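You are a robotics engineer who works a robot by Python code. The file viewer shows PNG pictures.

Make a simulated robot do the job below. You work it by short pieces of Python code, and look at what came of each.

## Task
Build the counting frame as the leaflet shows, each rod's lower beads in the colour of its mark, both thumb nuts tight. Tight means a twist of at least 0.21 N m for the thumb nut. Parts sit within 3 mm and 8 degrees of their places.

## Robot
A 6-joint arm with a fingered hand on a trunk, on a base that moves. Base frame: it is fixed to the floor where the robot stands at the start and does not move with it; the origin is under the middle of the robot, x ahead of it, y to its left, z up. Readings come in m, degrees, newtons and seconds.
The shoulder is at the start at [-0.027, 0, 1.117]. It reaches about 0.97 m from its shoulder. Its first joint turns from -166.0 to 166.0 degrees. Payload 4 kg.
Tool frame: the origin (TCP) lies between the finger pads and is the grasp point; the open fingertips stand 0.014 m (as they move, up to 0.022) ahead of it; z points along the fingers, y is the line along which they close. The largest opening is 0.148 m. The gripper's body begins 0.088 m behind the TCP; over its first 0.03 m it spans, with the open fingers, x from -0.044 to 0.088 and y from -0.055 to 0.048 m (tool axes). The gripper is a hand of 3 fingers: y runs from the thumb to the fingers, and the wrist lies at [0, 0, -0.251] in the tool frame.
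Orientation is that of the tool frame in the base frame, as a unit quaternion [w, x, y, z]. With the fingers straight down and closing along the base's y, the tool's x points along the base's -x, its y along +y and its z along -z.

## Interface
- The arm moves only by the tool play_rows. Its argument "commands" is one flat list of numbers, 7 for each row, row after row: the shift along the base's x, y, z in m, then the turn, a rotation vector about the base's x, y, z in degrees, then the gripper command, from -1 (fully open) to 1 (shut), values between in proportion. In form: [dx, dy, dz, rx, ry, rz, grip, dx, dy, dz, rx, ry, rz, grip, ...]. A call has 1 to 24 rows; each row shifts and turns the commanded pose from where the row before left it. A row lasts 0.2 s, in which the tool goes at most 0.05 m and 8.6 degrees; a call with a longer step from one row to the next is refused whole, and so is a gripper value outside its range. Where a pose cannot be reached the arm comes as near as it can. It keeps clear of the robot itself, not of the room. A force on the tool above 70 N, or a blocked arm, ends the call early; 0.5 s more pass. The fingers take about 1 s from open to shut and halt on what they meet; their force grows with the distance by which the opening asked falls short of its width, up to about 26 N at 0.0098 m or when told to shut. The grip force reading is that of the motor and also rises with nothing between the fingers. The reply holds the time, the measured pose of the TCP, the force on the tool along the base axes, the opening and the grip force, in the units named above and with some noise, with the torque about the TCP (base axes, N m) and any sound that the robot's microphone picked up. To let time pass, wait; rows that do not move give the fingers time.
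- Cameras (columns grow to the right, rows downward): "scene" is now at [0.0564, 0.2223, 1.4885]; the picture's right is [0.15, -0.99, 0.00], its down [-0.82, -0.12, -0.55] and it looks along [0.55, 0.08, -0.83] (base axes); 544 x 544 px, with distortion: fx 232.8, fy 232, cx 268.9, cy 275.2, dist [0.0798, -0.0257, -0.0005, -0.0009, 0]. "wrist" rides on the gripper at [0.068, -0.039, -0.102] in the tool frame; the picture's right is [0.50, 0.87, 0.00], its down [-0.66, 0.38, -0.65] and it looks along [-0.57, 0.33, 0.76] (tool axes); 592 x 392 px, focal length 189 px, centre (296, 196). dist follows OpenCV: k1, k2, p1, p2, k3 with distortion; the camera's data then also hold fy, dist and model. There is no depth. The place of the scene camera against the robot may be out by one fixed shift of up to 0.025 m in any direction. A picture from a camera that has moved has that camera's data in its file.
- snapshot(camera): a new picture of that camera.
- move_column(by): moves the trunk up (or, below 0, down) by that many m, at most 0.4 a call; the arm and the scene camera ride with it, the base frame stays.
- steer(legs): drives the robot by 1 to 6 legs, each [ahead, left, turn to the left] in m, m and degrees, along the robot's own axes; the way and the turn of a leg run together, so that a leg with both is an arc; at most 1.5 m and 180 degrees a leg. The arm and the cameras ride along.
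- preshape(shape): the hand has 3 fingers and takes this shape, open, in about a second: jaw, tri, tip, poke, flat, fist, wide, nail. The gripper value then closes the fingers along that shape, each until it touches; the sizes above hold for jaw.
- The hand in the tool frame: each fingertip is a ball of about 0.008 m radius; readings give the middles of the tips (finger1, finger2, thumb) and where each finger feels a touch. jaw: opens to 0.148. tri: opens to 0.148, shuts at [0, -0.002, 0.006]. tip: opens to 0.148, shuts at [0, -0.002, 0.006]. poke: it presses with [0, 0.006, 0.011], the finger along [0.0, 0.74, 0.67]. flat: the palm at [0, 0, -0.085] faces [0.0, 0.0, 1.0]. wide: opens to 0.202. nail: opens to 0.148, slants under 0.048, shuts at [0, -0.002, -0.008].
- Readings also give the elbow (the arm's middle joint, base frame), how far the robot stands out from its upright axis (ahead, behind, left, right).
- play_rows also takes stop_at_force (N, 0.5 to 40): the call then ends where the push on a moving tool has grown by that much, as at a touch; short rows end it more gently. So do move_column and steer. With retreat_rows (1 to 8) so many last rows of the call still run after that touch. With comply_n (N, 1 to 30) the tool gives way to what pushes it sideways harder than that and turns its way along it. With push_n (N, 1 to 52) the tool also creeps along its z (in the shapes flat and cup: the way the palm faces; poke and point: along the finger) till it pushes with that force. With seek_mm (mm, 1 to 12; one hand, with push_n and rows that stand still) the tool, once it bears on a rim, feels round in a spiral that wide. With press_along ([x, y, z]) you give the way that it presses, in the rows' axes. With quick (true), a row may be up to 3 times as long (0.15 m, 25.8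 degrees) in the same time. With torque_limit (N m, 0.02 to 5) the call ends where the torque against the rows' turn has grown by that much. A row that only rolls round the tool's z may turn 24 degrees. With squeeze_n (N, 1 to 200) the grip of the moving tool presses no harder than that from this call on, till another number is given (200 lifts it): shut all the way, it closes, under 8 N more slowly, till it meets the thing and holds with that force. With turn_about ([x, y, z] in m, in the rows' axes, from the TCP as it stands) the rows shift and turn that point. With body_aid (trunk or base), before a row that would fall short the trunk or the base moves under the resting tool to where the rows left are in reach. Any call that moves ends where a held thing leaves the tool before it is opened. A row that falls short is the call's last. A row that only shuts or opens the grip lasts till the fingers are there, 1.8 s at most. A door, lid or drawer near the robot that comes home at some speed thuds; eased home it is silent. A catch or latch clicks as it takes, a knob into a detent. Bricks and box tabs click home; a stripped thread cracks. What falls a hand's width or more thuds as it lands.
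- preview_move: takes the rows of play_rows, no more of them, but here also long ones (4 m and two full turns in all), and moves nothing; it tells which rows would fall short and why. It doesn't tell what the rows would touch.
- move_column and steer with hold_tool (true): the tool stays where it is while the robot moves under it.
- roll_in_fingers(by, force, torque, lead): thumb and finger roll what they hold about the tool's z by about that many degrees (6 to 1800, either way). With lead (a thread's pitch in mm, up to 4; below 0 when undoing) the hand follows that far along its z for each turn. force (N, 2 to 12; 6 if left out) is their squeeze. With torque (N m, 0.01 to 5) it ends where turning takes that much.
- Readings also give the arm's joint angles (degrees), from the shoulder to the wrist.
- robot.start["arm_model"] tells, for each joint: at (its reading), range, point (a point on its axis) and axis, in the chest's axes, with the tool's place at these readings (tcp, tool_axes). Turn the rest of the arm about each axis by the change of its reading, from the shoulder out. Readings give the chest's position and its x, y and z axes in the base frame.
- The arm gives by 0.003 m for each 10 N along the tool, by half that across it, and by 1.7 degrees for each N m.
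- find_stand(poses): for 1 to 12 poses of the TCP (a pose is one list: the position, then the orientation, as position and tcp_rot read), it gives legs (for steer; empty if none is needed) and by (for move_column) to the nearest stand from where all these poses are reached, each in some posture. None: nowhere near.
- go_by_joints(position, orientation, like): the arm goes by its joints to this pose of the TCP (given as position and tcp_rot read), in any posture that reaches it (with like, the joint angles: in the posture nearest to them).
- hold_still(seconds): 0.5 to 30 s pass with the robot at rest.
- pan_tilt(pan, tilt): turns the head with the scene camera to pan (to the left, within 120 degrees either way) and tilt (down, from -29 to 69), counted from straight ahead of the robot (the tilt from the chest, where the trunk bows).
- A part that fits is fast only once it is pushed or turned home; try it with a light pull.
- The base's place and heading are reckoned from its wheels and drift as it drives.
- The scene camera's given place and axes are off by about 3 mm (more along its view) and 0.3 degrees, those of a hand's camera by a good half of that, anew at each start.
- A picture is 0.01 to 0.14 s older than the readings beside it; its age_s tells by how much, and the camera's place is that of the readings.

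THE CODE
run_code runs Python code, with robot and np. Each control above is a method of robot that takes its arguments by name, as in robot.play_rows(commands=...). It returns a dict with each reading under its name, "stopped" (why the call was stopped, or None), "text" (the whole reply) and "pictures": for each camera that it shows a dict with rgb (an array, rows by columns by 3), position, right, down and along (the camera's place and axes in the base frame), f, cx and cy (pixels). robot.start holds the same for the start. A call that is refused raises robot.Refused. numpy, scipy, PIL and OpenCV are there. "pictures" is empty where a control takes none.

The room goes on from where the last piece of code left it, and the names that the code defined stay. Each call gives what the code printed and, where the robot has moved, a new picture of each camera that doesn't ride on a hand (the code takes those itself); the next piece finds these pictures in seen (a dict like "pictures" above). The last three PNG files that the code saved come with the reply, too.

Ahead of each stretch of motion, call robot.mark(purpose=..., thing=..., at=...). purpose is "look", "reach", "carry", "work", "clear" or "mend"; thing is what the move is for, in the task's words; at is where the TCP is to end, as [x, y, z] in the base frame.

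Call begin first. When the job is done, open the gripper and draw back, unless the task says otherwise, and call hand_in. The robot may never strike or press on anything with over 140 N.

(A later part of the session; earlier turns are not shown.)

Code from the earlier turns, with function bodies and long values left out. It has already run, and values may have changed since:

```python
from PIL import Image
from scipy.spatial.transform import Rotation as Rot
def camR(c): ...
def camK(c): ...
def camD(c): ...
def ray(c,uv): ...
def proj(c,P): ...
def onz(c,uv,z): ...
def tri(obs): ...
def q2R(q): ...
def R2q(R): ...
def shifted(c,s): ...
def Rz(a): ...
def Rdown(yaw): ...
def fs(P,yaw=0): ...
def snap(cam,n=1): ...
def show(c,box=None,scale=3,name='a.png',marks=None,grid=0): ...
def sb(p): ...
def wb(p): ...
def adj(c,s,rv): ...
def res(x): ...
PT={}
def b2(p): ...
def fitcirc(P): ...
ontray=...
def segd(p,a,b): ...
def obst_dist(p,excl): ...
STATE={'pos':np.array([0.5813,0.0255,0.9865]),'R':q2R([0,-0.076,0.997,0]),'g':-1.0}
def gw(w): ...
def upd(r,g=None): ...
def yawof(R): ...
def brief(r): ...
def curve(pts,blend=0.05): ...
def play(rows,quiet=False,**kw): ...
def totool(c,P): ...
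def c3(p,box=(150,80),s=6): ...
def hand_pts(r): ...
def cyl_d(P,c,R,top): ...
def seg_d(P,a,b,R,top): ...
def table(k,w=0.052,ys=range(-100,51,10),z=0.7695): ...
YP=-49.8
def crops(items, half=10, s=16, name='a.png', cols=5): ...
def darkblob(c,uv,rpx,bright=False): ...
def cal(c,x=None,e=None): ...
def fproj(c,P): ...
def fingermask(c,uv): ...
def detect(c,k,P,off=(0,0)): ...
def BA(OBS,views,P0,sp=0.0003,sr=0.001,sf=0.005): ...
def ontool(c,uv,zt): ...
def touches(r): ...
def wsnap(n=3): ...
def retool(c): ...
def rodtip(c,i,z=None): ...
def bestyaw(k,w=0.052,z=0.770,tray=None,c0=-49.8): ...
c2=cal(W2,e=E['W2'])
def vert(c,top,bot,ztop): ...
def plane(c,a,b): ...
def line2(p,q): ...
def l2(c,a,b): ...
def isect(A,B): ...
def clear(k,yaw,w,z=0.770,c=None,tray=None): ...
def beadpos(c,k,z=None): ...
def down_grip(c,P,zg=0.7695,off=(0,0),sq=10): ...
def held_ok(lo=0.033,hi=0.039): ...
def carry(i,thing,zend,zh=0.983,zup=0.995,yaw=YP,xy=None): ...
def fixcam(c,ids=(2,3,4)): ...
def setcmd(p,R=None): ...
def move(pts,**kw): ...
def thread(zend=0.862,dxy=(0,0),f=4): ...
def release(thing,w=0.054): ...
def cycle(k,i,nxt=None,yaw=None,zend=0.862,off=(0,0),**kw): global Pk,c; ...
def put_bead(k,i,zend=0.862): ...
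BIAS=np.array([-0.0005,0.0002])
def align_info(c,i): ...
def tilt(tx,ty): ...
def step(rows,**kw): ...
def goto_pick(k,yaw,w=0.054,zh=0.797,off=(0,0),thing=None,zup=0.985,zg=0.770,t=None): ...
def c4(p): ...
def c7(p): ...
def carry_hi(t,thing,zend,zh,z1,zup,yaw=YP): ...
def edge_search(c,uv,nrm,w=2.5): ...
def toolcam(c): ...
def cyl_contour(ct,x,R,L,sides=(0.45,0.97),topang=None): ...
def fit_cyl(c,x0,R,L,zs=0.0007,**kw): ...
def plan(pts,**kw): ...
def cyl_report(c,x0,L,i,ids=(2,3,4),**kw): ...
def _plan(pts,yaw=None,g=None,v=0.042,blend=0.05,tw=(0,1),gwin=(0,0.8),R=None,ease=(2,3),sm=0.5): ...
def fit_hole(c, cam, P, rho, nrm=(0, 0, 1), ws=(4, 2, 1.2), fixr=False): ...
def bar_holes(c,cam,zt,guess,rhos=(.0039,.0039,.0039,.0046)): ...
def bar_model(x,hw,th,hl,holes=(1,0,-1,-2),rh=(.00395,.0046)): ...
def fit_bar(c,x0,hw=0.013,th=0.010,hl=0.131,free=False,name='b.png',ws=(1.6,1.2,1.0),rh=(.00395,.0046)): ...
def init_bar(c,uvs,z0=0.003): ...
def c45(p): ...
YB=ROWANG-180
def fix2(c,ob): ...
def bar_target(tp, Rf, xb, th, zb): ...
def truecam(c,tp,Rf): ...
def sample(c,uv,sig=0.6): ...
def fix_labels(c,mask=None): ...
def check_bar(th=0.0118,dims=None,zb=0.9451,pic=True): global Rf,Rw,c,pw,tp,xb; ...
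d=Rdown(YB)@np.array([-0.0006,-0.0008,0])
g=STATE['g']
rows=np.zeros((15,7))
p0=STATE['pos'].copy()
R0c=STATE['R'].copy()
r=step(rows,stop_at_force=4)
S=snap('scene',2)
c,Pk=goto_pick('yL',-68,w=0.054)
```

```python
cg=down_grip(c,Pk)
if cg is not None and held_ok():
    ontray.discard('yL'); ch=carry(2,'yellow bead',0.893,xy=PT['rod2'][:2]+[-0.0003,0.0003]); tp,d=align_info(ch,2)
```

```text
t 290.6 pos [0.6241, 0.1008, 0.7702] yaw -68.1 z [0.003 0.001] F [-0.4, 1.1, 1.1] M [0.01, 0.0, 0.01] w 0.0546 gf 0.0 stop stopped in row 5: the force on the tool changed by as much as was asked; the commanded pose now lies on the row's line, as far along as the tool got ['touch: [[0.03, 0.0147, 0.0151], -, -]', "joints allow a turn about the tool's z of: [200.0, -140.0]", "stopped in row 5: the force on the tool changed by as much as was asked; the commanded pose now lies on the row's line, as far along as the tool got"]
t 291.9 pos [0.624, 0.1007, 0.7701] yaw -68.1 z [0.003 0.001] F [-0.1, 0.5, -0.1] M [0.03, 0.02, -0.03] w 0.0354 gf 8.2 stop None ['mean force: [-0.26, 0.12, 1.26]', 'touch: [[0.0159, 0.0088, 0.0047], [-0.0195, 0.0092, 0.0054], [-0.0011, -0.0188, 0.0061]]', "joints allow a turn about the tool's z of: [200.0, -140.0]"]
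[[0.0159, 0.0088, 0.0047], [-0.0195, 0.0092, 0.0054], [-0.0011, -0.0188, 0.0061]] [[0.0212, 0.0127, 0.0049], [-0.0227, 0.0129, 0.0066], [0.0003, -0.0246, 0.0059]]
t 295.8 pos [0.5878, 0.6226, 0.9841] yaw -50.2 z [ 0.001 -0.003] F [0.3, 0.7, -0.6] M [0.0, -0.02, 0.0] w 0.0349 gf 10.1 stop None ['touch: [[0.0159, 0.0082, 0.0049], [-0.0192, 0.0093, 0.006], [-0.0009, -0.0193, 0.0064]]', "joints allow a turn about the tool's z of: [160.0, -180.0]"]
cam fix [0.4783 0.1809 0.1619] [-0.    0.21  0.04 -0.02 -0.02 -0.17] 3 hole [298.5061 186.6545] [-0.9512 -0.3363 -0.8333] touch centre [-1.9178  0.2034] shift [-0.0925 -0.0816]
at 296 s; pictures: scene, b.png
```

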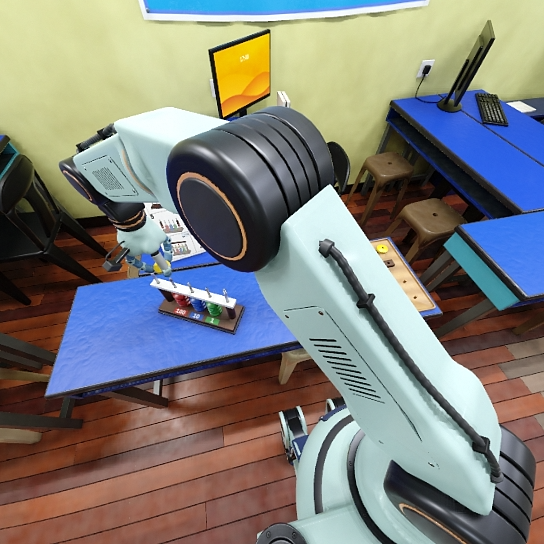

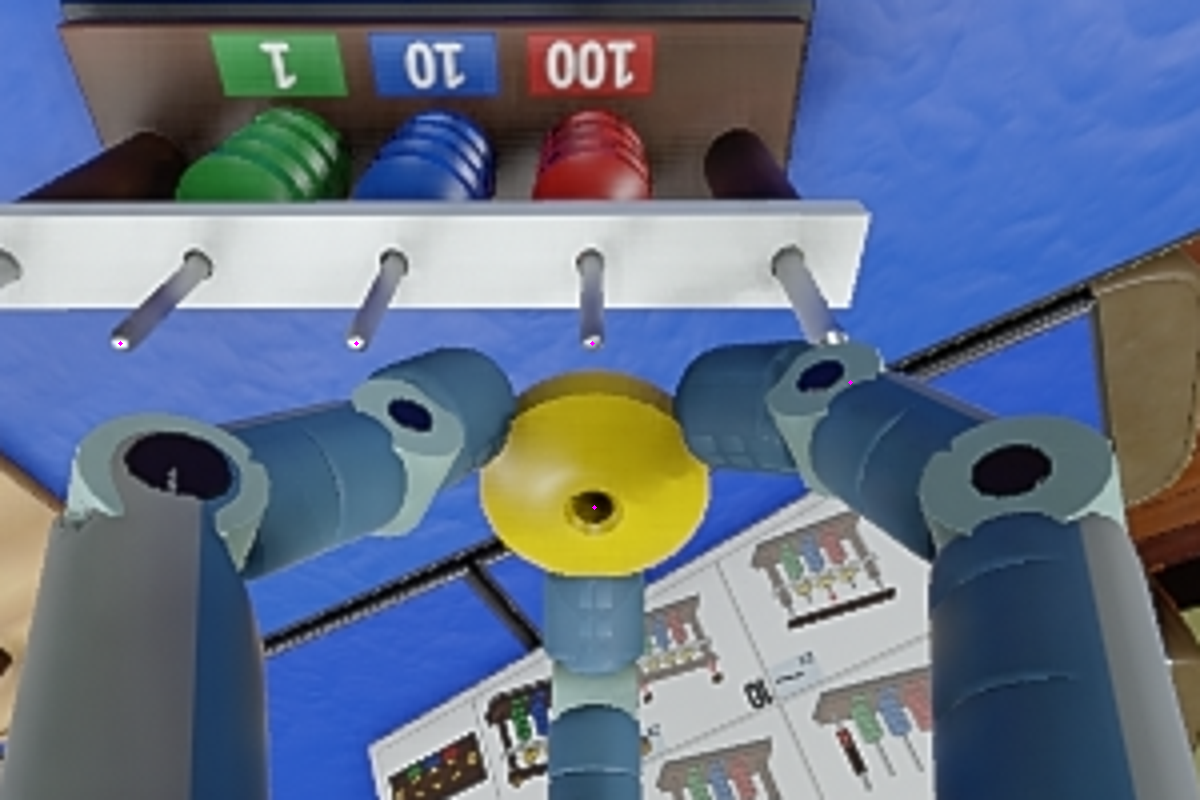

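```python
def finish_bead(thing,tp,d,zend):
    C=STATE['pos'][:2].copy(); want=tp[:2]+d; t=C+0.6*d+0.4*(want-C)
    r=move([[t[0],t[1],0.968],[t[0],t[1],0.946]],yaw=YP,v=0.02,blend=0.012,ease=(1,2))
    c=wsnap(1); err=want-0.5*(c['tp'][:2]+r['position'][:2]); print('cmd',STATE['pos'],'want',want,'err mm',err*1000)
    if np.linalg.norm(err)>0.003: print('OFF'); return False
    if not thread(zend,dxy=0.3*err) and STATE['r']['position'][2]>zend+0.004:
        c=wsnap(); show(c,(150,60,450,260),4,'c.png'); return False
    release(thing); return True
L=[]
for y in range(-90,-60,2):
    for ox in (-0.002,-0.001,0,0.001,0.002):
        for oy in (-0.002,-0.001,0,0.001,0.002):
            if np.hypot(ox,oy)<0.0016: L.append((round(clear('yM',y,0.050,c=PT['yM'][:2]+[ox,oy])[0]*1000,1),y,ox,oy))
print(sorted(L)[-5:])
best=sorted(L)[-1]
if finish_bead('yellow bead',tp,d,0.893): c,Pk=goto_pick('yM',best[1],w=0.050,off=np.array(best[2:]))
```

```text
[(np.float64(1.4), -74, 0, 0), (np.float64(1.4), -72, -0.001, -0.001), (np.float64(1.5), -74, 0, -0.001), (np.float64(1.6), -76, 0.001, -0.001), (np.float64(1.7), -74, -0.001, -0.001)]
t 296.7 pos [0.5877, 0.623, 0.9459] yaw -50.2 z [-0.001 -0.002] F [0.4, 0.4, -0.1] M [-0.02, -0.02, -0.02] w 0.0349 gf 10.0 stop None ['touch: [[0.0155, 0.0087, 0.0049], [-0.0196, 0.0092, 0.0062], [-0.0008, -0.019, 0.0053]]', "joints allow a turn about the tool's z of: [160.0, -180.0]"]
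cmd [0.5884 0.6223 0.946 ] want [0.5884 0.6227] err mm [1.0609 0.2437]
t 299.3 pos [0.588, 0.6211, 0.8928] yaw -50.2 z [-0.001 -0.002] F [1.0, 0.8, 0.3] M [-0.06, 0.05, 0.01] w 0.0346 gf 10.2 stop None ['touch: [[0.0159, 0.009, 0.0063], [-0.0184, 0.0092, 0.0062], [-0.0011, -0.0196, 0.006]]', "joints allow a turn about the tool's z of: [160.0, -180.0]"]
t 300.3 pos [0.5878, 0.6211, 0.8931] yaw -50.2 z [ 0.002 -0.001] F [-0.3, 0.0, 0.4] M [0.0, -0.02, 0.01] w 0.0538 gf 0.0 stop None ['mean force: [-0.14, 0.35, -0.2]', "joints allow a turn about the tool's z of: [160.0, -180.0]"]
t 304.8 pos [0.648, 0.0195, 0.7963] yaw -74.1 z [0.001 0.002] F [-0.9, -1.4, 0.2] M [0.01, 0.03, 0.01] w 0.0506 gf 0.1 stop None ["joints allow a turn about the tool's z of: [210.0, -130.0]"]
seen [0.6517 0.0205 0.7706] expected [0.651  0.0195 0.7706] tool [0.6492 0.0188 0.7968]
at 305 s; pictures: scene, c.png, a.png
```

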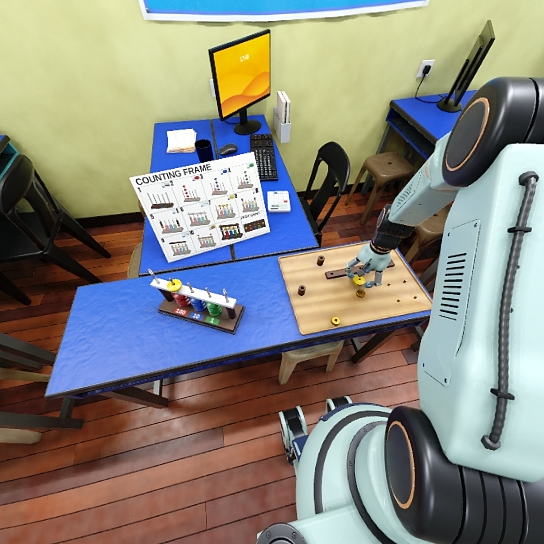

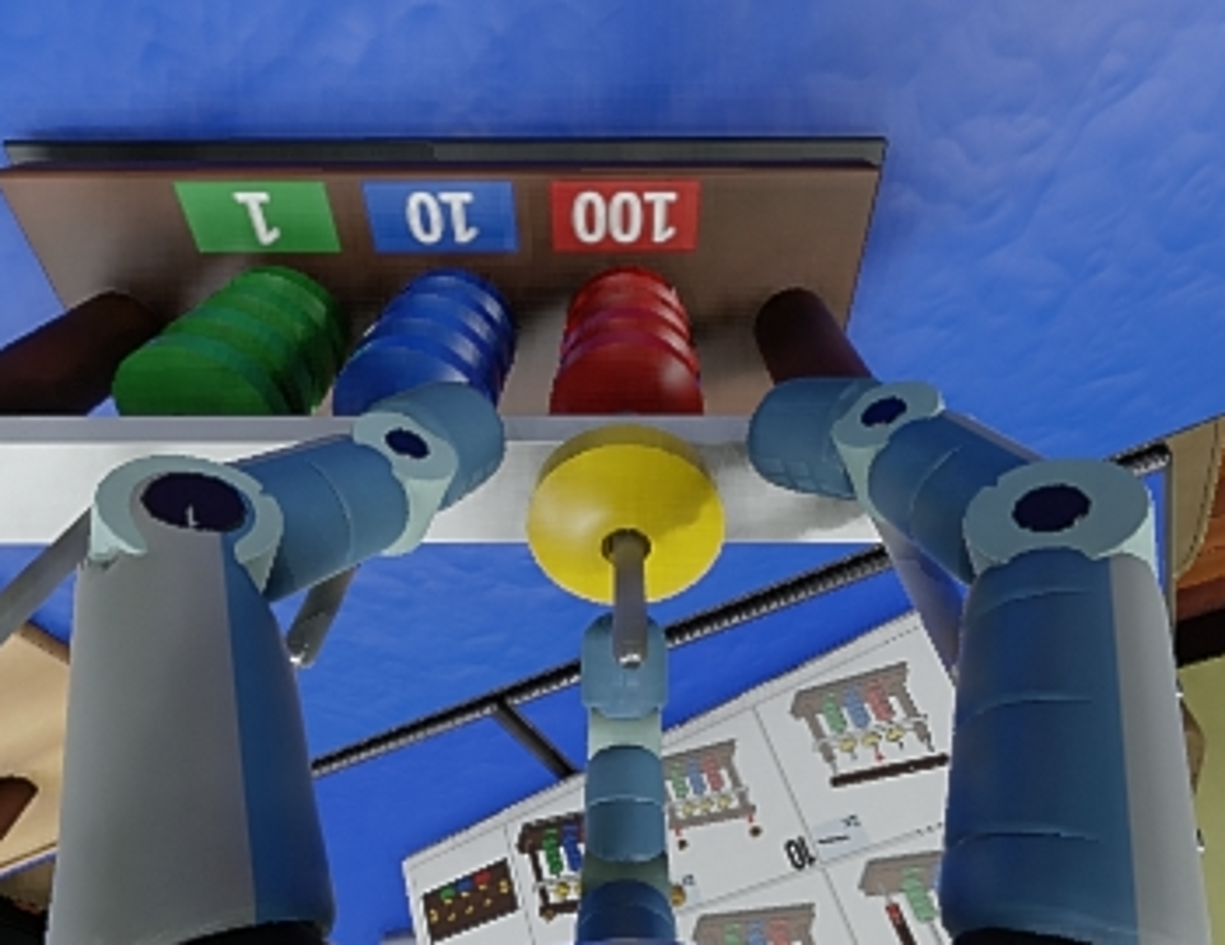

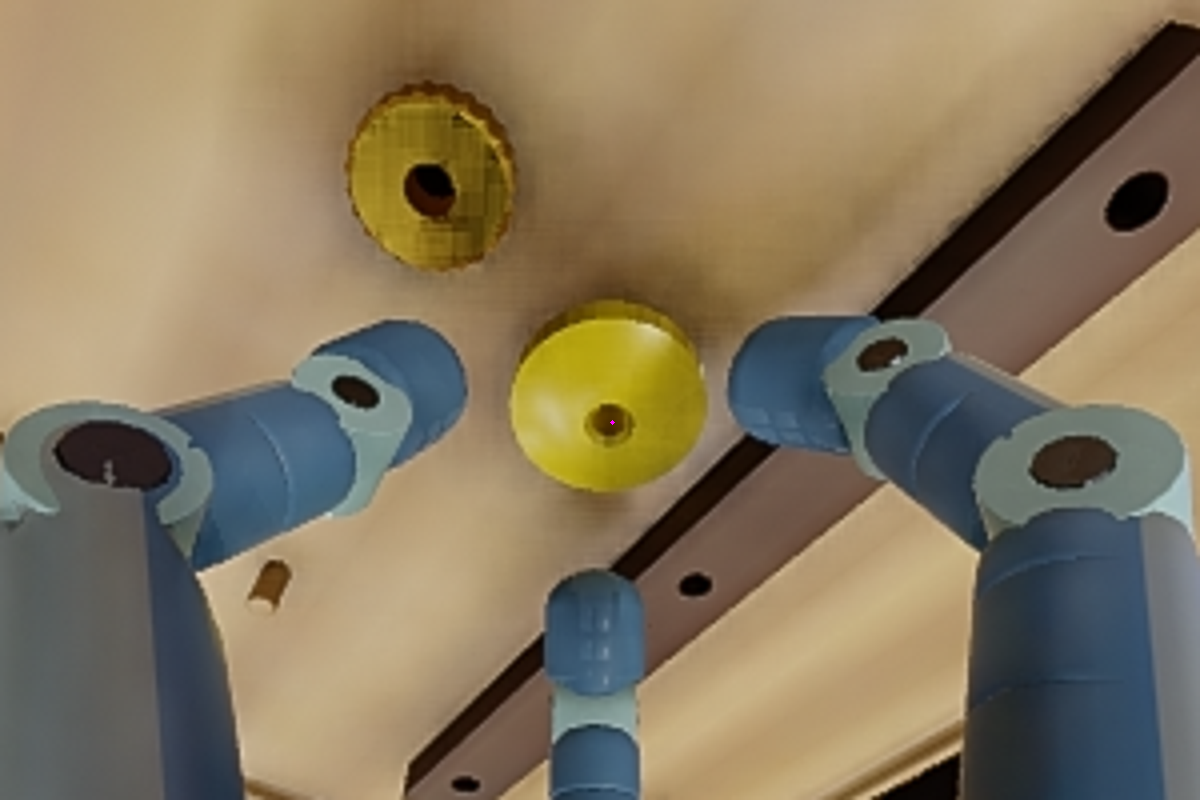

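```python
import inspect, time
print(STATE['pos'], Pk, sorted(ontray))
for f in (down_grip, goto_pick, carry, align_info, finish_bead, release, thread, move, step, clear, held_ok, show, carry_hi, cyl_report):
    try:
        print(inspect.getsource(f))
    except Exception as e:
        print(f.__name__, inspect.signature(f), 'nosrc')
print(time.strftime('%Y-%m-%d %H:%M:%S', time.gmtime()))
c2=wsnap('now')
from PIL import Image
Image.fromarray(c2['rgb']).resize((1184,784),Image.LANCZOS).save('w.png')
```

```text
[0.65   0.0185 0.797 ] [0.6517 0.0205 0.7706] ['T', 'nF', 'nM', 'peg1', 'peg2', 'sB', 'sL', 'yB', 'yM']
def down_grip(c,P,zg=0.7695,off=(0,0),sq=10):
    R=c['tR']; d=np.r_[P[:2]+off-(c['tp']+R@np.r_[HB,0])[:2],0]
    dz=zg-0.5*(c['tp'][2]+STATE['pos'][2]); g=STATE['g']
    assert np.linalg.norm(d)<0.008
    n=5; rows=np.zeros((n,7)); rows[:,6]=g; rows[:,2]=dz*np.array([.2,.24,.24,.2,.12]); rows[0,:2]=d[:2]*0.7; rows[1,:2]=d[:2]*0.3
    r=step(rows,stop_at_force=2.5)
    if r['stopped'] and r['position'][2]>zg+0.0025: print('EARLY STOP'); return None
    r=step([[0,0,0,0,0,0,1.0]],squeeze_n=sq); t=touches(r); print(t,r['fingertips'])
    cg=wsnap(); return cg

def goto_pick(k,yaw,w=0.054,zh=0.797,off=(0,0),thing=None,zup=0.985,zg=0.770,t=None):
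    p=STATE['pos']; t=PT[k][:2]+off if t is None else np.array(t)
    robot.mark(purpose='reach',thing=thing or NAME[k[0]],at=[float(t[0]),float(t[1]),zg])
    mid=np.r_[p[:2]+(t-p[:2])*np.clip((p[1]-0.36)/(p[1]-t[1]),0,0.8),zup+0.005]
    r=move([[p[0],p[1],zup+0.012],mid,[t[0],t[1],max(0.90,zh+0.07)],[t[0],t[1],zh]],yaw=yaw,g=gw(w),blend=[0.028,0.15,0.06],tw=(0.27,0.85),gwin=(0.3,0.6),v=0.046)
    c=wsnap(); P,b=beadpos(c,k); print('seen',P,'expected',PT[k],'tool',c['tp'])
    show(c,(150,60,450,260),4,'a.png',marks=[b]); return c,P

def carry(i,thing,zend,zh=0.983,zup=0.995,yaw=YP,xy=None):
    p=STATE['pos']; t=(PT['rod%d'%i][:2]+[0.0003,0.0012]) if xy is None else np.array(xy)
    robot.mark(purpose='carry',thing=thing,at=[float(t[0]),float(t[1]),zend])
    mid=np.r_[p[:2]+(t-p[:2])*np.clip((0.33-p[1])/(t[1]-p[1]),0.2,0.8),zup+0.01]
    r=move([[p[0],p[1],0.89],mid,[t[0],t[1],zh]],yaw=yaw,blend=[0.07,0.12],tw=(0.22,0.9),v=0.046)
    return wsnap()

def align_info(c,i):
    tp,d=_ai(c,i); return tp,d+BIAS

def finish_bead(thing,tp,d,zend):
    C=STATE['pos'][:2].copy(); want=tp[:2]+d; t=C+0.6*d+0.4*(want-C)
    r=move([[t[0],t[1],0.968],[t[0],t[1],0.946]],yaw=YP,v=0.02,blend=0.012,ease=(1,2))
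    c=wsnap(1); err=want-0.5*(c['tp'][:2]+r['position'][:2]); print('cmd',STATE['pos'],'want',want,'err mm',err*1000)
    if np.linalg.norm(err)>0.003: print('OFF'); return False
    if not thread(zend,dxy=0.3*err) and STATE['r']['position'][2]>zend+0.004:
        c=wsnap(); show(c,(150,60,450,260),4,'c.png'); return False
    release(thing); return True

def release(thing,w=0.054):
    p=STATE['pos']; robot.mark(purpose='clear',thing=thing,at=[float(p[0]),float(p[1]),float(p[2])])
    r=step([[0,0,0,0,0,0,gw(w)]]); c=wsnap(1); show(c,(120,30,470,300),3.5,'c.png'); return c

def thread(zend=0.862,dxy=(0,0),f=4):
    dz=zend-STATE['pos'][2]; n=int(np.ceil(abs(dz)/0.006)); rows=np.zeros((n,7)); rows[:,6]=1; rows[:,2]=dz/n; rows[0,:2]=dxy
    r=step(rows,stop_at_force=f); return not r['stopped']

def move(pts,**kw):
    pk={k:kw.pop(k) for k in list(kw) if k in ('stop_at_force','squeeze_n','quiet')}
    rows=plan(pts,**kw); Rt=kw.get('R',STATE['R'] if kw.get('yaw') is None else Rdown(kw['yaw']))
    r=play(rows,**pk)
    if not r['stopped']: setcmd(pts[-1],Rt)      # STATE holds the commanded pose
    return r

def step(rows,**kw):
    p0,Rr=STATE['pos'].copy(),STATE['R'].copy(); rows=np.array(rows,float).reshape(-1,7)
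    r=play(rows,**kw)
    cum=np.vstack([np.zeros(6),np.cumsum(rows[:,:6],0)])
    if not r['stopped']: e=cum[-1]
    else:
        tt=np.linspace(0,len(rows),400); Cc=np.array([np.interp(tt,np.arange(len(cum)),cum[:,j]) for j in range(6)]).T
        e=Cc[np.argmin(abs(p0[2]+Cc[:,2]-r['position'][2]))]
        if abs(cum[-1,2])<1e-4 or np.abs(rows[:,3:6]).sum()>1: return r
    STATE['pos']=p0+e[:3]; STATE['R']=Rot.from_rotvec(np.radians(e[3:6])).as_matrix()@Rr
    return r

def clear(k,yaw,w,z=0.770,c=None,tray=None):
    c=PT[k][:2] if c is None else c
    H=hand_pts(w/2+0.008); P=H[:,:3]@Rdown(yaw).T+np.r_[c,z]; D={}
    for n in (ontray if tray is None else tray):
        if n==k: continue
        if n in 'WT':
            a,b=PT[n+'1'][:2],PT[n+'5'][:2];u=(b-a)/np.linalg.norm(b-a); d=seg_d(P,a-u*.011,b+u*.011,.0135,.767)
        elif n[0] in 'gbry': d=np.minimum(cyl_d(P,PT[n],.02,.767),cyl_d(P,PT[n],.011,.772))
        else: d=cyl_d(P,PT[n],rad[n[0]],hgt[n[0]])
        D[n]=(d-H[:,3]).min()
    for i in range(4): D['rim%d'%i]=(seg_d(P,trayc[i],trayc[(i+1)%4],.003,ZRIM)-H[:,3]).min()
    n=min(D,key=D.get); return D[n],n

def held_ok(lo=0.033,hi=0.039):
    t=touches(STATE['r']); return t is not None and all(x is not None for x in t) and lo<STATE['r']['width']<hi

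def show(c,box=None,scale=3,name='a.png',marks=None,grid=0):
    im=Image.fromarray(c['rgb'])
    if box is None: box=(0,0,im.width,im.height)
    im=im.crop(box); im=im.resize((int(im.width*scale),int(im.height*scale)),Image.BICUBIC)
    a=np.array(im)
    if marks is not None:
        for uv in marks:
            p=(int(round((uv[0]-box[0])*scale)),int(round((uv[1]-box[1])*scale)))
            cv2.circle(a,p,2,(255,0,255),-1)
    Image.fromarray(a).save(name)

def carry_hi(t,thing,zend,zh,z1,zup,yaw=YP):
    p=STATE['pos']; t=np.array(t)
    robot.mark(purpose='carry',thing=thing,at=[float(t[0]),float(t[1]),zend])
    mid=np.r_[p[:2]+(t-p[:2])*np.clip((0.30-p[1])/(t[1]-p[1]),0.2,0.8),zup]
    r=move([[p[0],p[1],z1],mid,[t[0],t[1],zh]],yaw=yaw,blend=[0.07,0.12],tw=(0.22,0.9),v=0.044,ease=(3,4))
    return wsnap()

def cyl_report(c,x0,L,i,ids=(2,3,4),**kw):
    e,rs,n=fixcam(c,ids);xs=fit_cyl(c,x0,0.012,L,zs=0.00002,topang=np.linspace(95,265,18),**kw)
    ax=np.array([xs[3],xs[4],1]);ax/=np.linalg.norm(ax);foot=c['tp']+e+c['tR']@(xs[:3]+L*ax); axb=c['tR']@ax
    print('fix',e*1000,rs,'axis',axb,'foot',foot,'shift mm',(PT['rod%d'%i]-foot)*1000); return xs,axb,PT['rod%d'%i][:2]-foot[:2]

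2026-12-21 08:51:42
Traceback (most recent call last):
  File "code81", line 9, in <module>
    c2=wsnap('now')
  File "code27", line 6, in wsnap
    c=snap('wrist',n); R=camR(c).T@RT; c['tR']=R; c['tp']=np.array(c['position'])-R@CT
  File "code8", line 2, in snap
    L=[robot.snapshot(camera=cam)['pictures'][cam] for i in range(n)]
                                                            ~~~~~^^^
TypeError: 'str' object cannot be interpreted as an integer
at 305 s; pictures: none, as the robot has not moved
```

```python
c2=wsnap(2)
P2,b2=beadpos(c2,'yM'); print(P2,c2['tp'],c['tp'])
show(c2,(100,20,500,300),3,'a.png',marks=[b2])
for off in [(0,0),(-0.001,-0.001),(-0.0015,-0.001),(-0.001,-0.002)]:
    print(off,clear('yM',-74,0.050,c=np.array([0.6512,0.020])+off))
```

```text
[0.6517 0.0205 0.7706] [0.6492 0.0188 0.7968] [0.6492 0.0188 0.7968]
(0, 0) (np.float64(0.001196477192266867), 'T')
(-0.001, -0.001) (np.float64(0.0014295456182222901), 'nM')
(-0.0015, -0.001) (np.float64(0.001202078268247619), 'nM')
(-0.001, -0.002) (np.float64(0.002145527104988186), 'nM')
at 305 s; pictures: a.png
```

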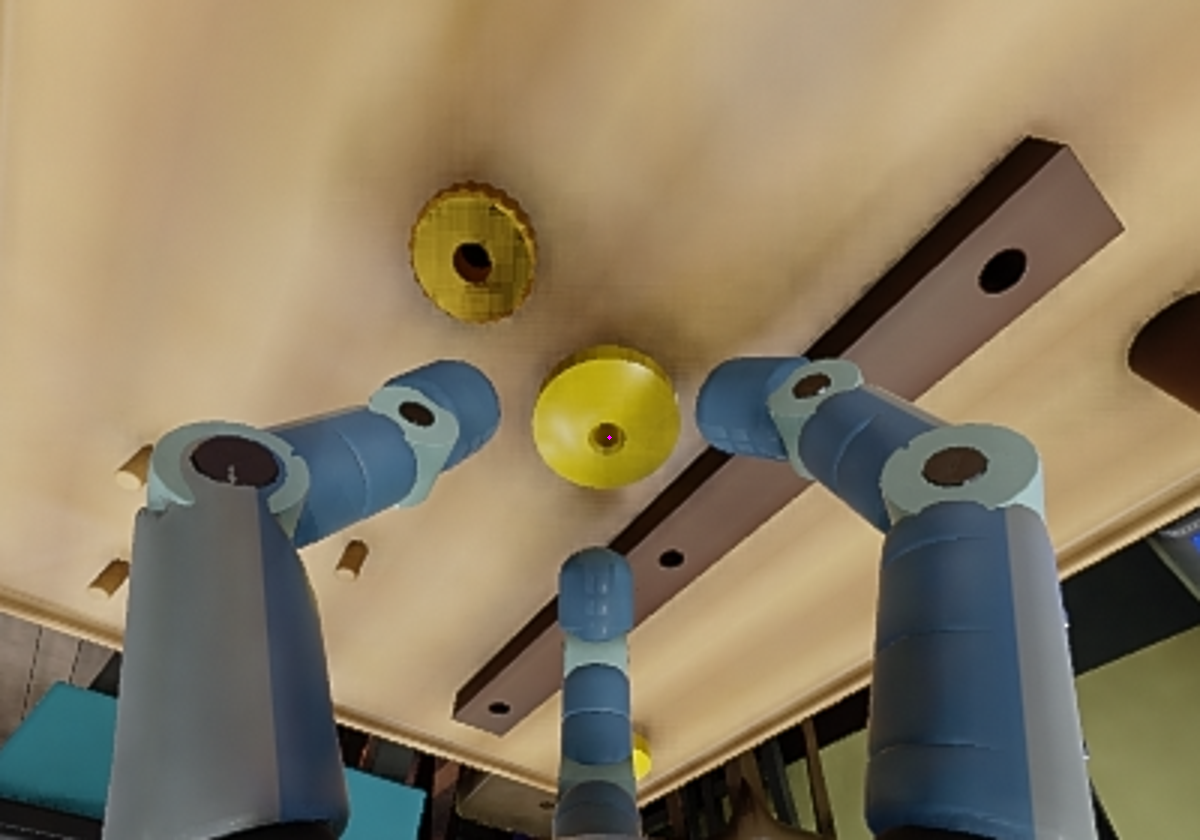

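```python
Pk=np.array([0.6512,0.020,0.7706])
robot.mark(purpose='reach',thing='yellow bead',at=[0.6502,0.0185,0.7695])
cg=down_grip(c2,Pk,off=np.array([-0.001,-0.0015]))
if cg is not None and held_ok():
    ontray.discard('yM')
    ch=carry(3,'yellow bead',0.893,xy=PT['rod3'][:2]+[-0.0003,0.0003]); tp,d=align_info(ch,3); print(tp,d*1000)
else:
    cx=wsnap(); show(cx,(100,20,500,300),3,'a.png')
```

```text
t 306.8 pos [0.649, 0.0187, 0.7709] yaw -74.1 z [0.003 0.   ] F [0.8, 0.1, 0.6] M [0.01, -0.02, 0.02] w 0.0502 gf 0.0 stop stopped in row 5: the force on the tool changed by as much as was asked; the commanded pose now lies on the row's line, as far along as the tool got ['touch: [[0.0296, 0.0146, 0.0153], -, -]', "joints allow a turn about the tool's z of: [210.0, -130.0]", "stopped in row 5: the force on the tool changed by as much as was asked; the commanded pose now lies on the row's line, as far along as the tool got"]
t 308.1 pos [0.649, 0.0186, 0.7707] yaw -74.1 z [0.003 0.   ] F [0.7, 0.1, -0.6] M [-0.02, 0.0, 0.0] w 0.035 gf 9.6 stop None ['mean force: [0.12, 0.37, 0.72]', 'touch: [[0.0169, 0.0105, 0.0058], [-0.0169, 0.0107, 0.0055], [0.0001, -0.0176, 0.0053]]', "joints allow a turn about the tool's z of: [210.0, -130.0]"]
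[[0.0169, 0.0105, 0.0058], [-0.0169, 0.0107, 0.0055], [0.0001, -0.0176, 0.0053]] [[0.0223, 0.0111, 0.0059], [-0.022, 0.0121, 0.005], [0.0001, -0.024, 0.0053]]
t 312.1 pos [0.5691, 0.5691, 0.9836] yaw -49.9 z [-0.001 -0.002] F [-0.4, -0.1, 0.6] M [0.01, 0.01, -0.02] w 0.0352 gf 10.4 stop None ['touch: [[0.0169, 0.0102, 0.005], [-0.0176, 0.0109, 0.0046], [0.0001, -0.0182, 0.0054]]', "joints allow a turn about the tool's z of: [160.0, -180.0]"]
cam fix [-1.4114  1.8516  5.797 ] [ 1.52  2.66 -1.75 -1.14  0.3  -1.39] 3 hole [299.9583 186.2868] [ 0.3283  0.0477 -1.6   ] touch centre [-0.5368  1.3457] shift [ 3.1364 -3.1283]
[0.5675 0.5729 0.9882] [ 2.6364 -2.9283]
at 312 s; pictures: scene, b.png
```

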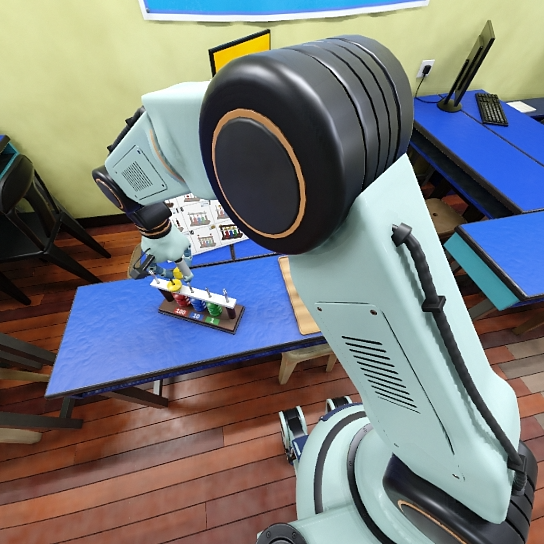

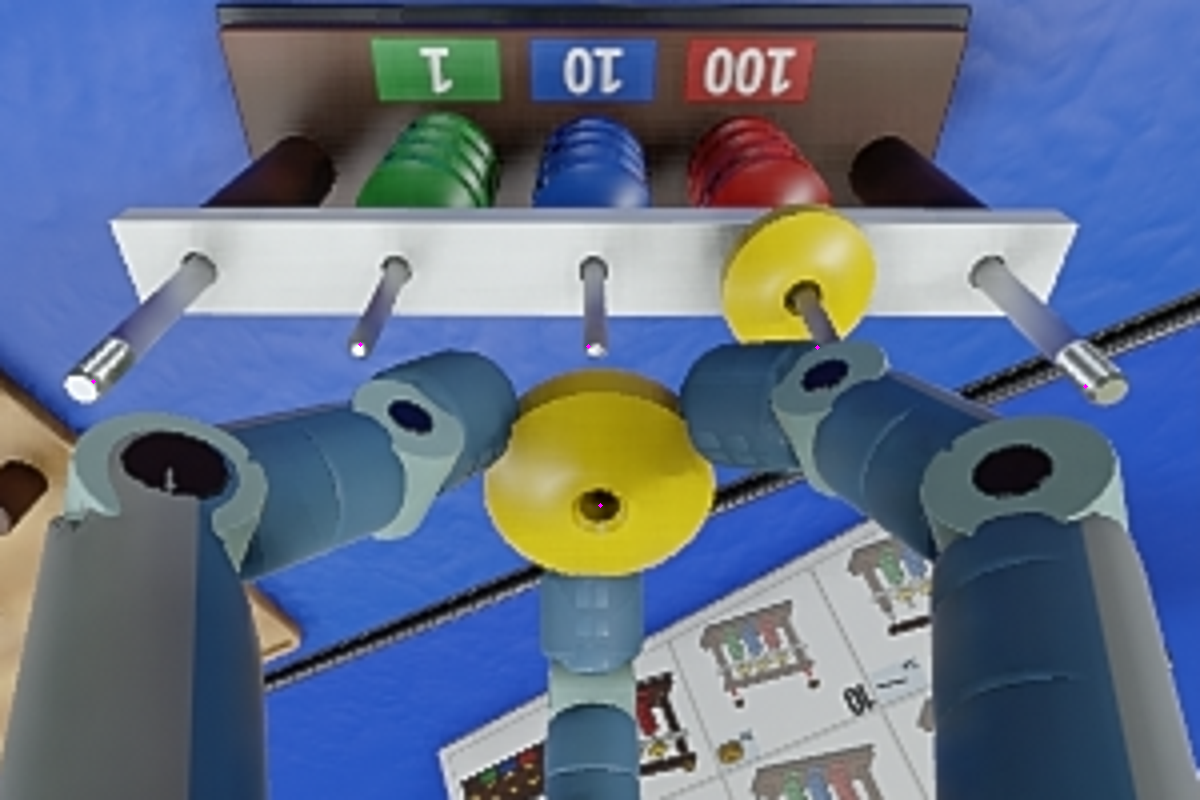

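```python
print(BIAS)
for ids in [(3,4),(1,3,4,5),(1,5),(3,),(4,)]:
    try:
        e,rs,n=fixcam(ch,ids); print(ids,e*1000,rs,n)
    except Exception as ex: print(ids,ex)
```

```text
[-0.0005  0.0002]
(3, 4) [-0.2316 -0.2174 -0.4153] [-0.08  0.12  0.06 -0.14] 2
(1, 3, 4, 5) [ 0.8302 -0.1013  1.9045] [ 0.17  6.49 -0.59 -1.98 -0.08 -2.24  0.45 -2.51] 4
(1, 5) [ 2.1812 -0.3105  2.7729] [ 0.05  4.59 -0.02 -4.41] 2
(3,) [-0.2787 -0.2582 -0.0913] [-0.02 -0.01] 1
(4,) [-0.4077  0.0253 -0.1588] [-0.01 -0.02] 1
at 312 s; pictures: none, as the robot has not moved
```

```python
def align2(c,i,ids):
    e,rs,n=fixcam(c,ids); t=touches(STATE['r']); zt=np.mean([x[2] for x in t])-0.0066
    b=darkblob(c,(298.4,185.5),5); hb=ontool(c,b,zt)
    tp=c['tp']+e; d=PT['rod%d'%i][:2]-(tp+c['tR']@np.r_[hb[:2],0.015])[:2]
    print('cam fix',e*1000,rs,n,'hole',b,hb*1000,'touch centre',fitcirc(t)[0]*1000,'shift',d*1000)
    show(c,(150,60,450,260),4,'b.png',marks=[b]+list(fproj(cal(c,e=np.r_[e,0,0,0]),[PT['rod%d'%j] for j in (1,2,3,4,5)])))
    return tp,d+BIAS,rs
tp,d,rs=align2(ch,3,(3,4))
if np.linalg.norm(d)<0.004:
    ok=finish_bead('yellow bead',tp,d,0.893); print(ok)
```

```text
cam fix [-0.2316 -0.2174 -0.4153] [-0.08  0.12  0.06 -0.14] 2 hole [299.9583 186.2868] [ 0.3283  0.0477 -1.6   ] touch centre [-0.5368  1.3457] shift [ 1.9566 -1.0594]
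t 313.2 pos [0.5701, 0.5703, 0.9459] yaw -49.9 z [-0.002  0.001] F [0.7, -0.7, 0.6] M [-0.02, 0.0, -0.04] w 0.0352 gf 9.7 stop None ['touch: [[0.0169, 0.01, 0.0052], [-0.0172, 0.0111, 0.0054], [0.0007, -0.0183, 0.005]]', "joints allow a turn about the tool's z of: [160.0, -180.0]"]
cmd [0.571  0.5696 0.946 ] want [0.5701 0.5699] err mm [ 0.0391 -0.8385]
t 315.7 pos [0.5709, 0.5701, 0.8903] yaw -49.9 z [-0.002  0.001] F [0.2, 0.4, -0.2] M [0.02, 0.0, -0.03] w 0.0348 gf 9.7 stop None ['touch: [[0.0157, 0.0109, 0.0052], [-0.0174, 0.0115, 0.0049], [-0.0003, -0.0177, 0.0049]]', "joints allow a turn about the tool's z of: [160.0, -180.0]"]
t 316.7 pos [0.571, 0.5702, 0.8908] yaw -49.9 z [-0.001  0.003] F [-1.1, 0.5, 0.6] M [0.0, -0.03, -0.01] w 0.0542 gf 0.0 stop None ['mean force: [0.0, -0.38, 0.04]', "joints allow a turn about the tool's z of: [160.0, -180.0]"]
True
at 317 s; pictures: scene, b.png, c.png
```

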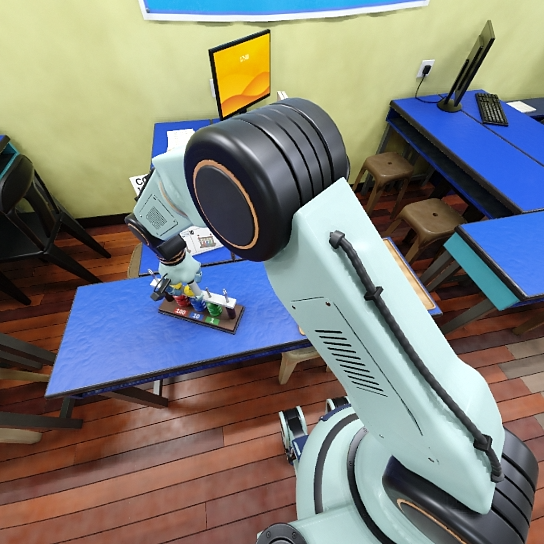

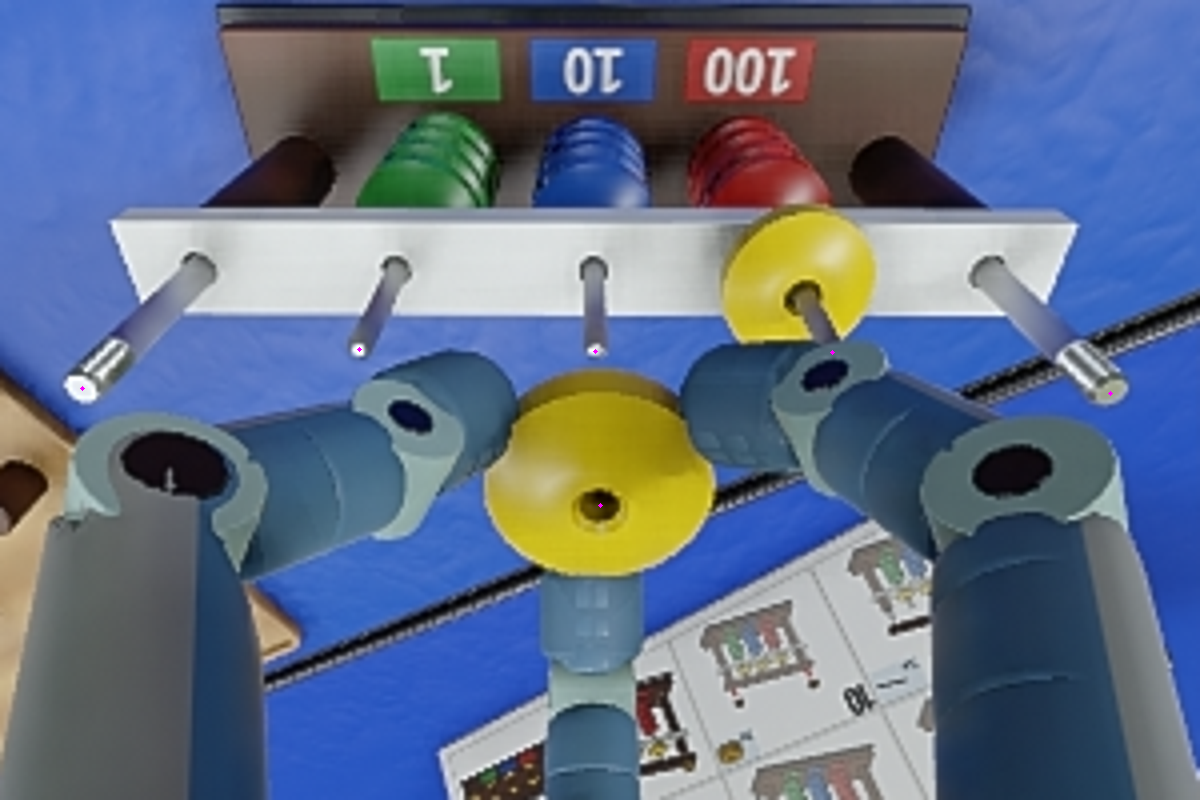

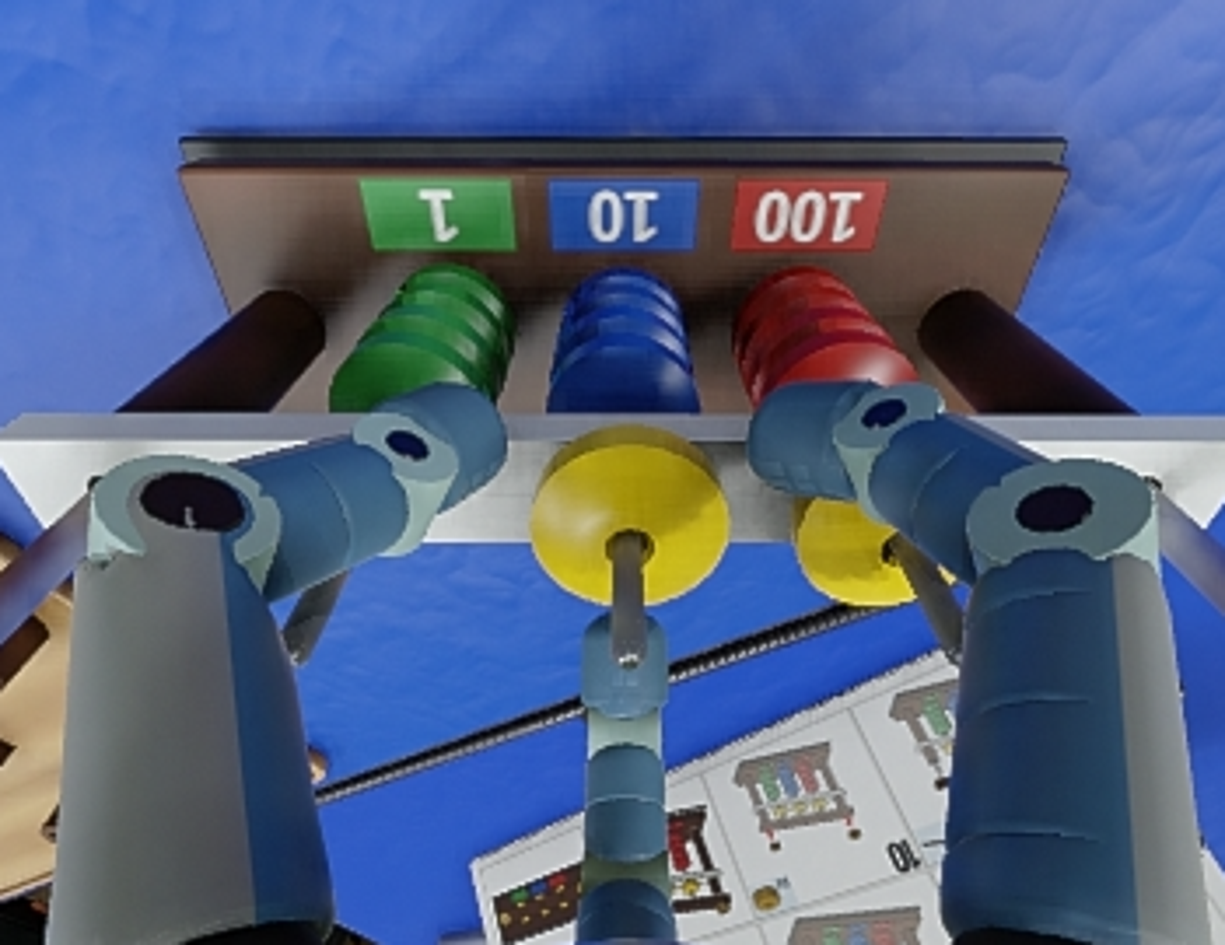

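```python
for y in (-60,-68,-75,-82,-90): print(y,clear('yB',y,0.052))
c,Pk=goto_pick('yB',-75,w=0.052)
print(clear('yB',-75,0.052,c=Pk[:2]))
```

```text
-60 (np.float64(0.001717062304252474), 'rim0')
-68 (np.float64(0.004496998883925142), 'rim0')
-75 (np.float64(0.006401646935275512), 'T')
-82 (np.float64(0.004991228603346108), 'rim1')
-90 (np.float64(0.0031647609682250912), 'rim1')
t 321.8 pos [0.7915, -0.1049, 0.7966] yaw -75.3 z [ 0.003 -0.002] F [0.1, 1.3, 0.2] M [-0.02, 0.0, 0.02] w 0.0522 gf 0.1 stop None ["joints allow a turn about the tool's z of: [210.0, -130.0]"]
seen [ 0.7898 -0.1073  0.7706] expected [ 0.7923 -0.1077  0.7706] tool [ 0.7919 -0.1057  0.7961]
(np.float64(0.004704881864915852), 'T')
at 322 s; pictures: scene, a.png
```

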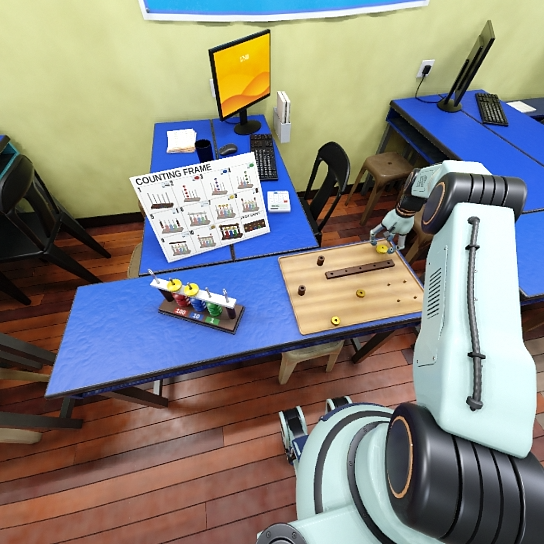

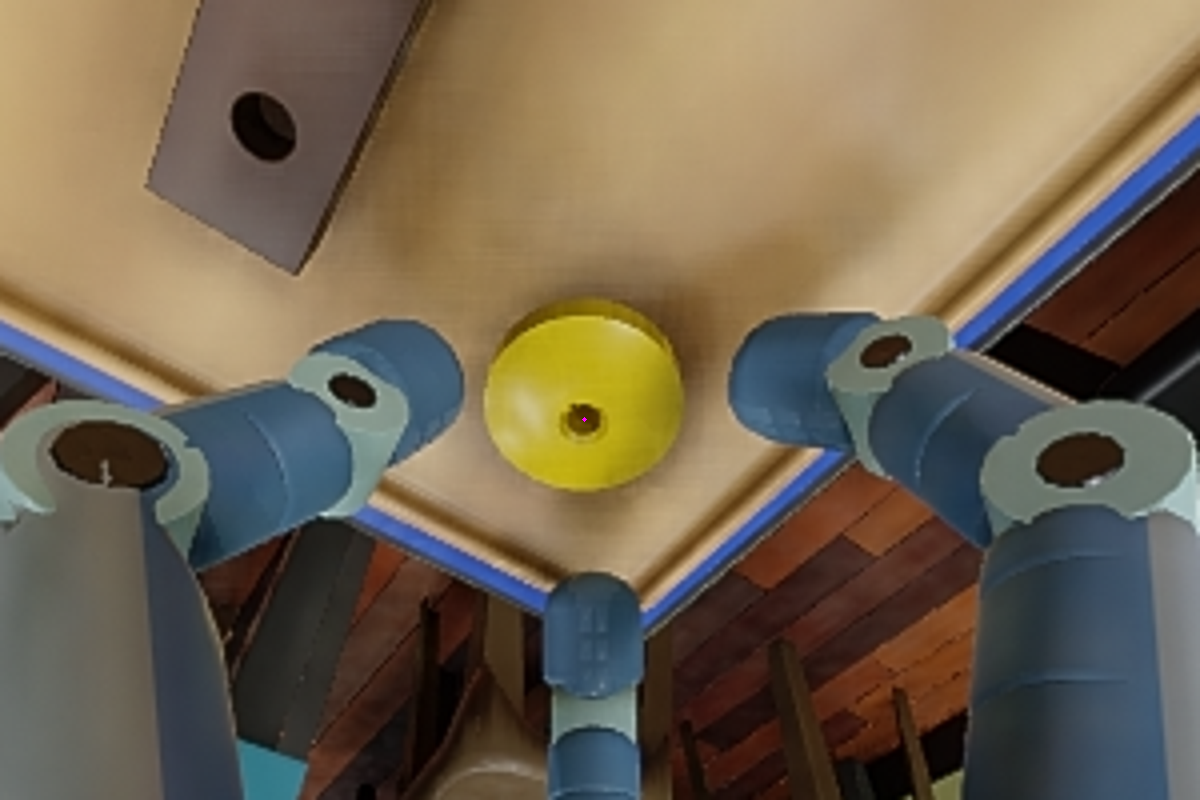

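```python
cg=down_grip(c,Pk)
if cg is not None and held_ok():
    ontray.discard('yB')
    ch=carry(4,'yellow bead',0.893,xy=PT['rod4'][:2]+[0.0003,0.0003])
    tp,d,rs=align2(ch,4,(4,))
    for ids in [(2,4),(3,4),(2,3,4)]:
        print(ids,fixcam(ch,ids))
else:
    cx=wsnap(); show(cx,(100,20,500,300),3,'a.png')
```

```text
t 323.7 pos [0.7906, -0.1082, 0.7709] yaw -75.3 z [ 0.003 -0.002] F [-0.2, -0.7, 1.1] M [-0.02, 0.02, 0.0] w 0.0522 gf 0.0 stop stopped in row 5: the force on the tool changed by as much as was asked; the commanded pose now lies on the row's line, as far along as the tool got ['touch: [-, [-0.0279, 0.0178, 0.0148], -]', "joints allow a turn about the tool's z of: [210.0, -130.0]", "stopped in row 5: the force on the tool changed by as much as was asked; the commanded pose now lies on the row's line, as far along as the tool got"]
t 324.6 pos [0.7905, -0.1082, 0.7713] yaw -75.3 z [ 0.003 -0.002] F [0.4, 0.0, 2.8] M [-0.03, 0.08, 0.02] w 0.0344 gf 4.1 stop None ['mean force: [-0.01, -0.05, 0.77]', 'touch: [[0.0179, 0.0117, 0.007], [-0.0181, 0.0113, 0.0089], [0.0022, -0.0236, 0.0122]]', "joints allow a turn about the tool's z of: [210.0, -130.0]"]
[[0.0179, 0.0117, 0.007], [-0.0181, 0.0113, 0.0089], [0.0022, -0.0236, 0.0122]] [[0.0229, 0.0145, 0.0055], [-0.0222, 0.0131, 0.0056], [-0.0004, -0.0248, 0.0056]]
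t 329.0 pos [0.5538, 0.5207, 0.9808] yaw -49.8 z [0.005 0.002] F [-0.1, 0.9, -0.2] M [0.01, -0.03, 0.01] w 0.0355 gf 9.8 stop None ['touch: [[0.0168, 0.011, 0.0046], [-0.0179, 0.0109, 0.0051], [-0.0004, -0.0164, 0.0058]]', "joints allow a turn about the tool's z of: [160.0, -180.0]"]
cam fix [0.1996 0.1824 0.062 ] [0.01 0.01] 1 hole [301.1545 186.501 ] [ 0.4658  0.9136 -1.4333] touch centre [-0.5264  2.7779] shift [-2.3323 -2.7368]
(2, 4) (array([-0.0001,  0.0004,  0.0008]), array([ 0.08, -0.04, -0.06,  0.06]), 2)
(3, 4) (array([ 0.0005, -0.    , -0.0002]), array([-0.08,  0.24,  0.09, -0.22]), 2)
(2, 3, 4) (array([-0.0001,  0.0002,  0.0008]), array([ 0.3 , -0.21, -0.44,  0.35,  0.15, -0.11]), 3)
at 329 s; pictures: scene, b.png
```

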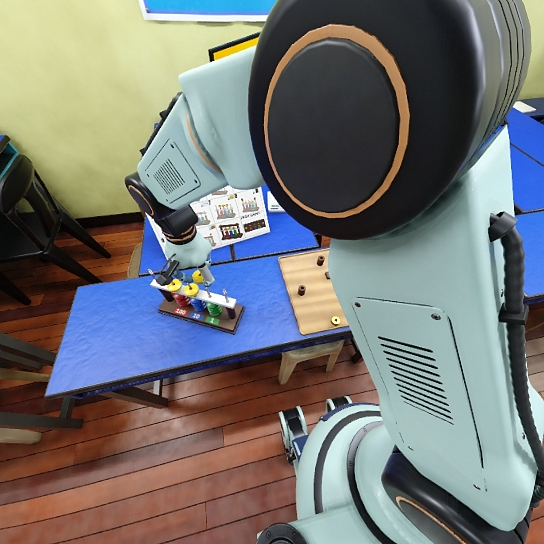

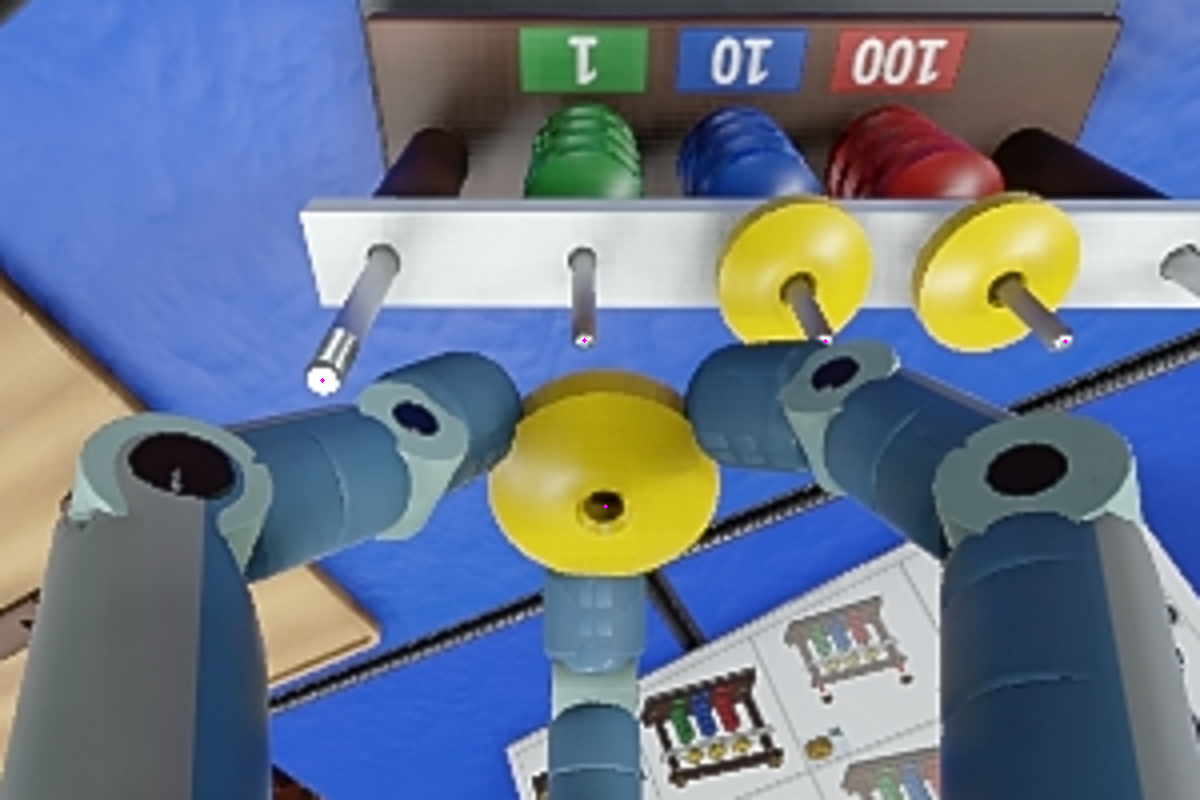

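```python
ok=finish_bead('yellow bead',tp,d,0.893); print(ok)
```

```text
t 330.0 pos [0.5497, 0.5168, 0.9444] yaw -49.8 z [0.006 0.004] F [0.8, 0.0, 0.4] M [-0.01, 0.02, 0.03] w 0.0355 gf 10.5 stop None ['touch: [[0.0174, 0.0116, 0.0049], [-0.0169, 0.0108, 0.0053], [0.0004, -0.0174, 0.0056]]', "joints allow a turn about the tool's z of: [160.0, -180.0]"]
cmd [0.5497 0.5168 0.946 ] want [0.5506 0.5176] err mm [0.5882 1.1834]
t 332.6 pos [0.5506, 0.517, 0.8915] yaw -49.8 z [0.006 0.004] F [-0.6, -1.5, 0.6] M [0.0, 0.03, 0.01] w 0.0355 gf 9.7 stop None ['touch: [[0.0166, 0.0119, 0.0048], [-0.0165, 0.0117, 0.0058], [-0.0001, -0.0174, 0.0055]]', "joints allow a turn about the tool's z of: [160.0, -180.0]"]
t 333.6 pos [0.5507, 0.5173, 0.8916] yaw -49.8 z [0.006 0.004] F [0.3, 0.8, -0.4] M [0.02, 0.0, 0.01] w 0.0555 gf 0.1 stop None ['mean force: [-0.24, -0.14, -0.21]', "joints allow a turn about the tool's z of: [160.0, -180.0]"]
True
at 334 s; pictures: scene, c.png
```

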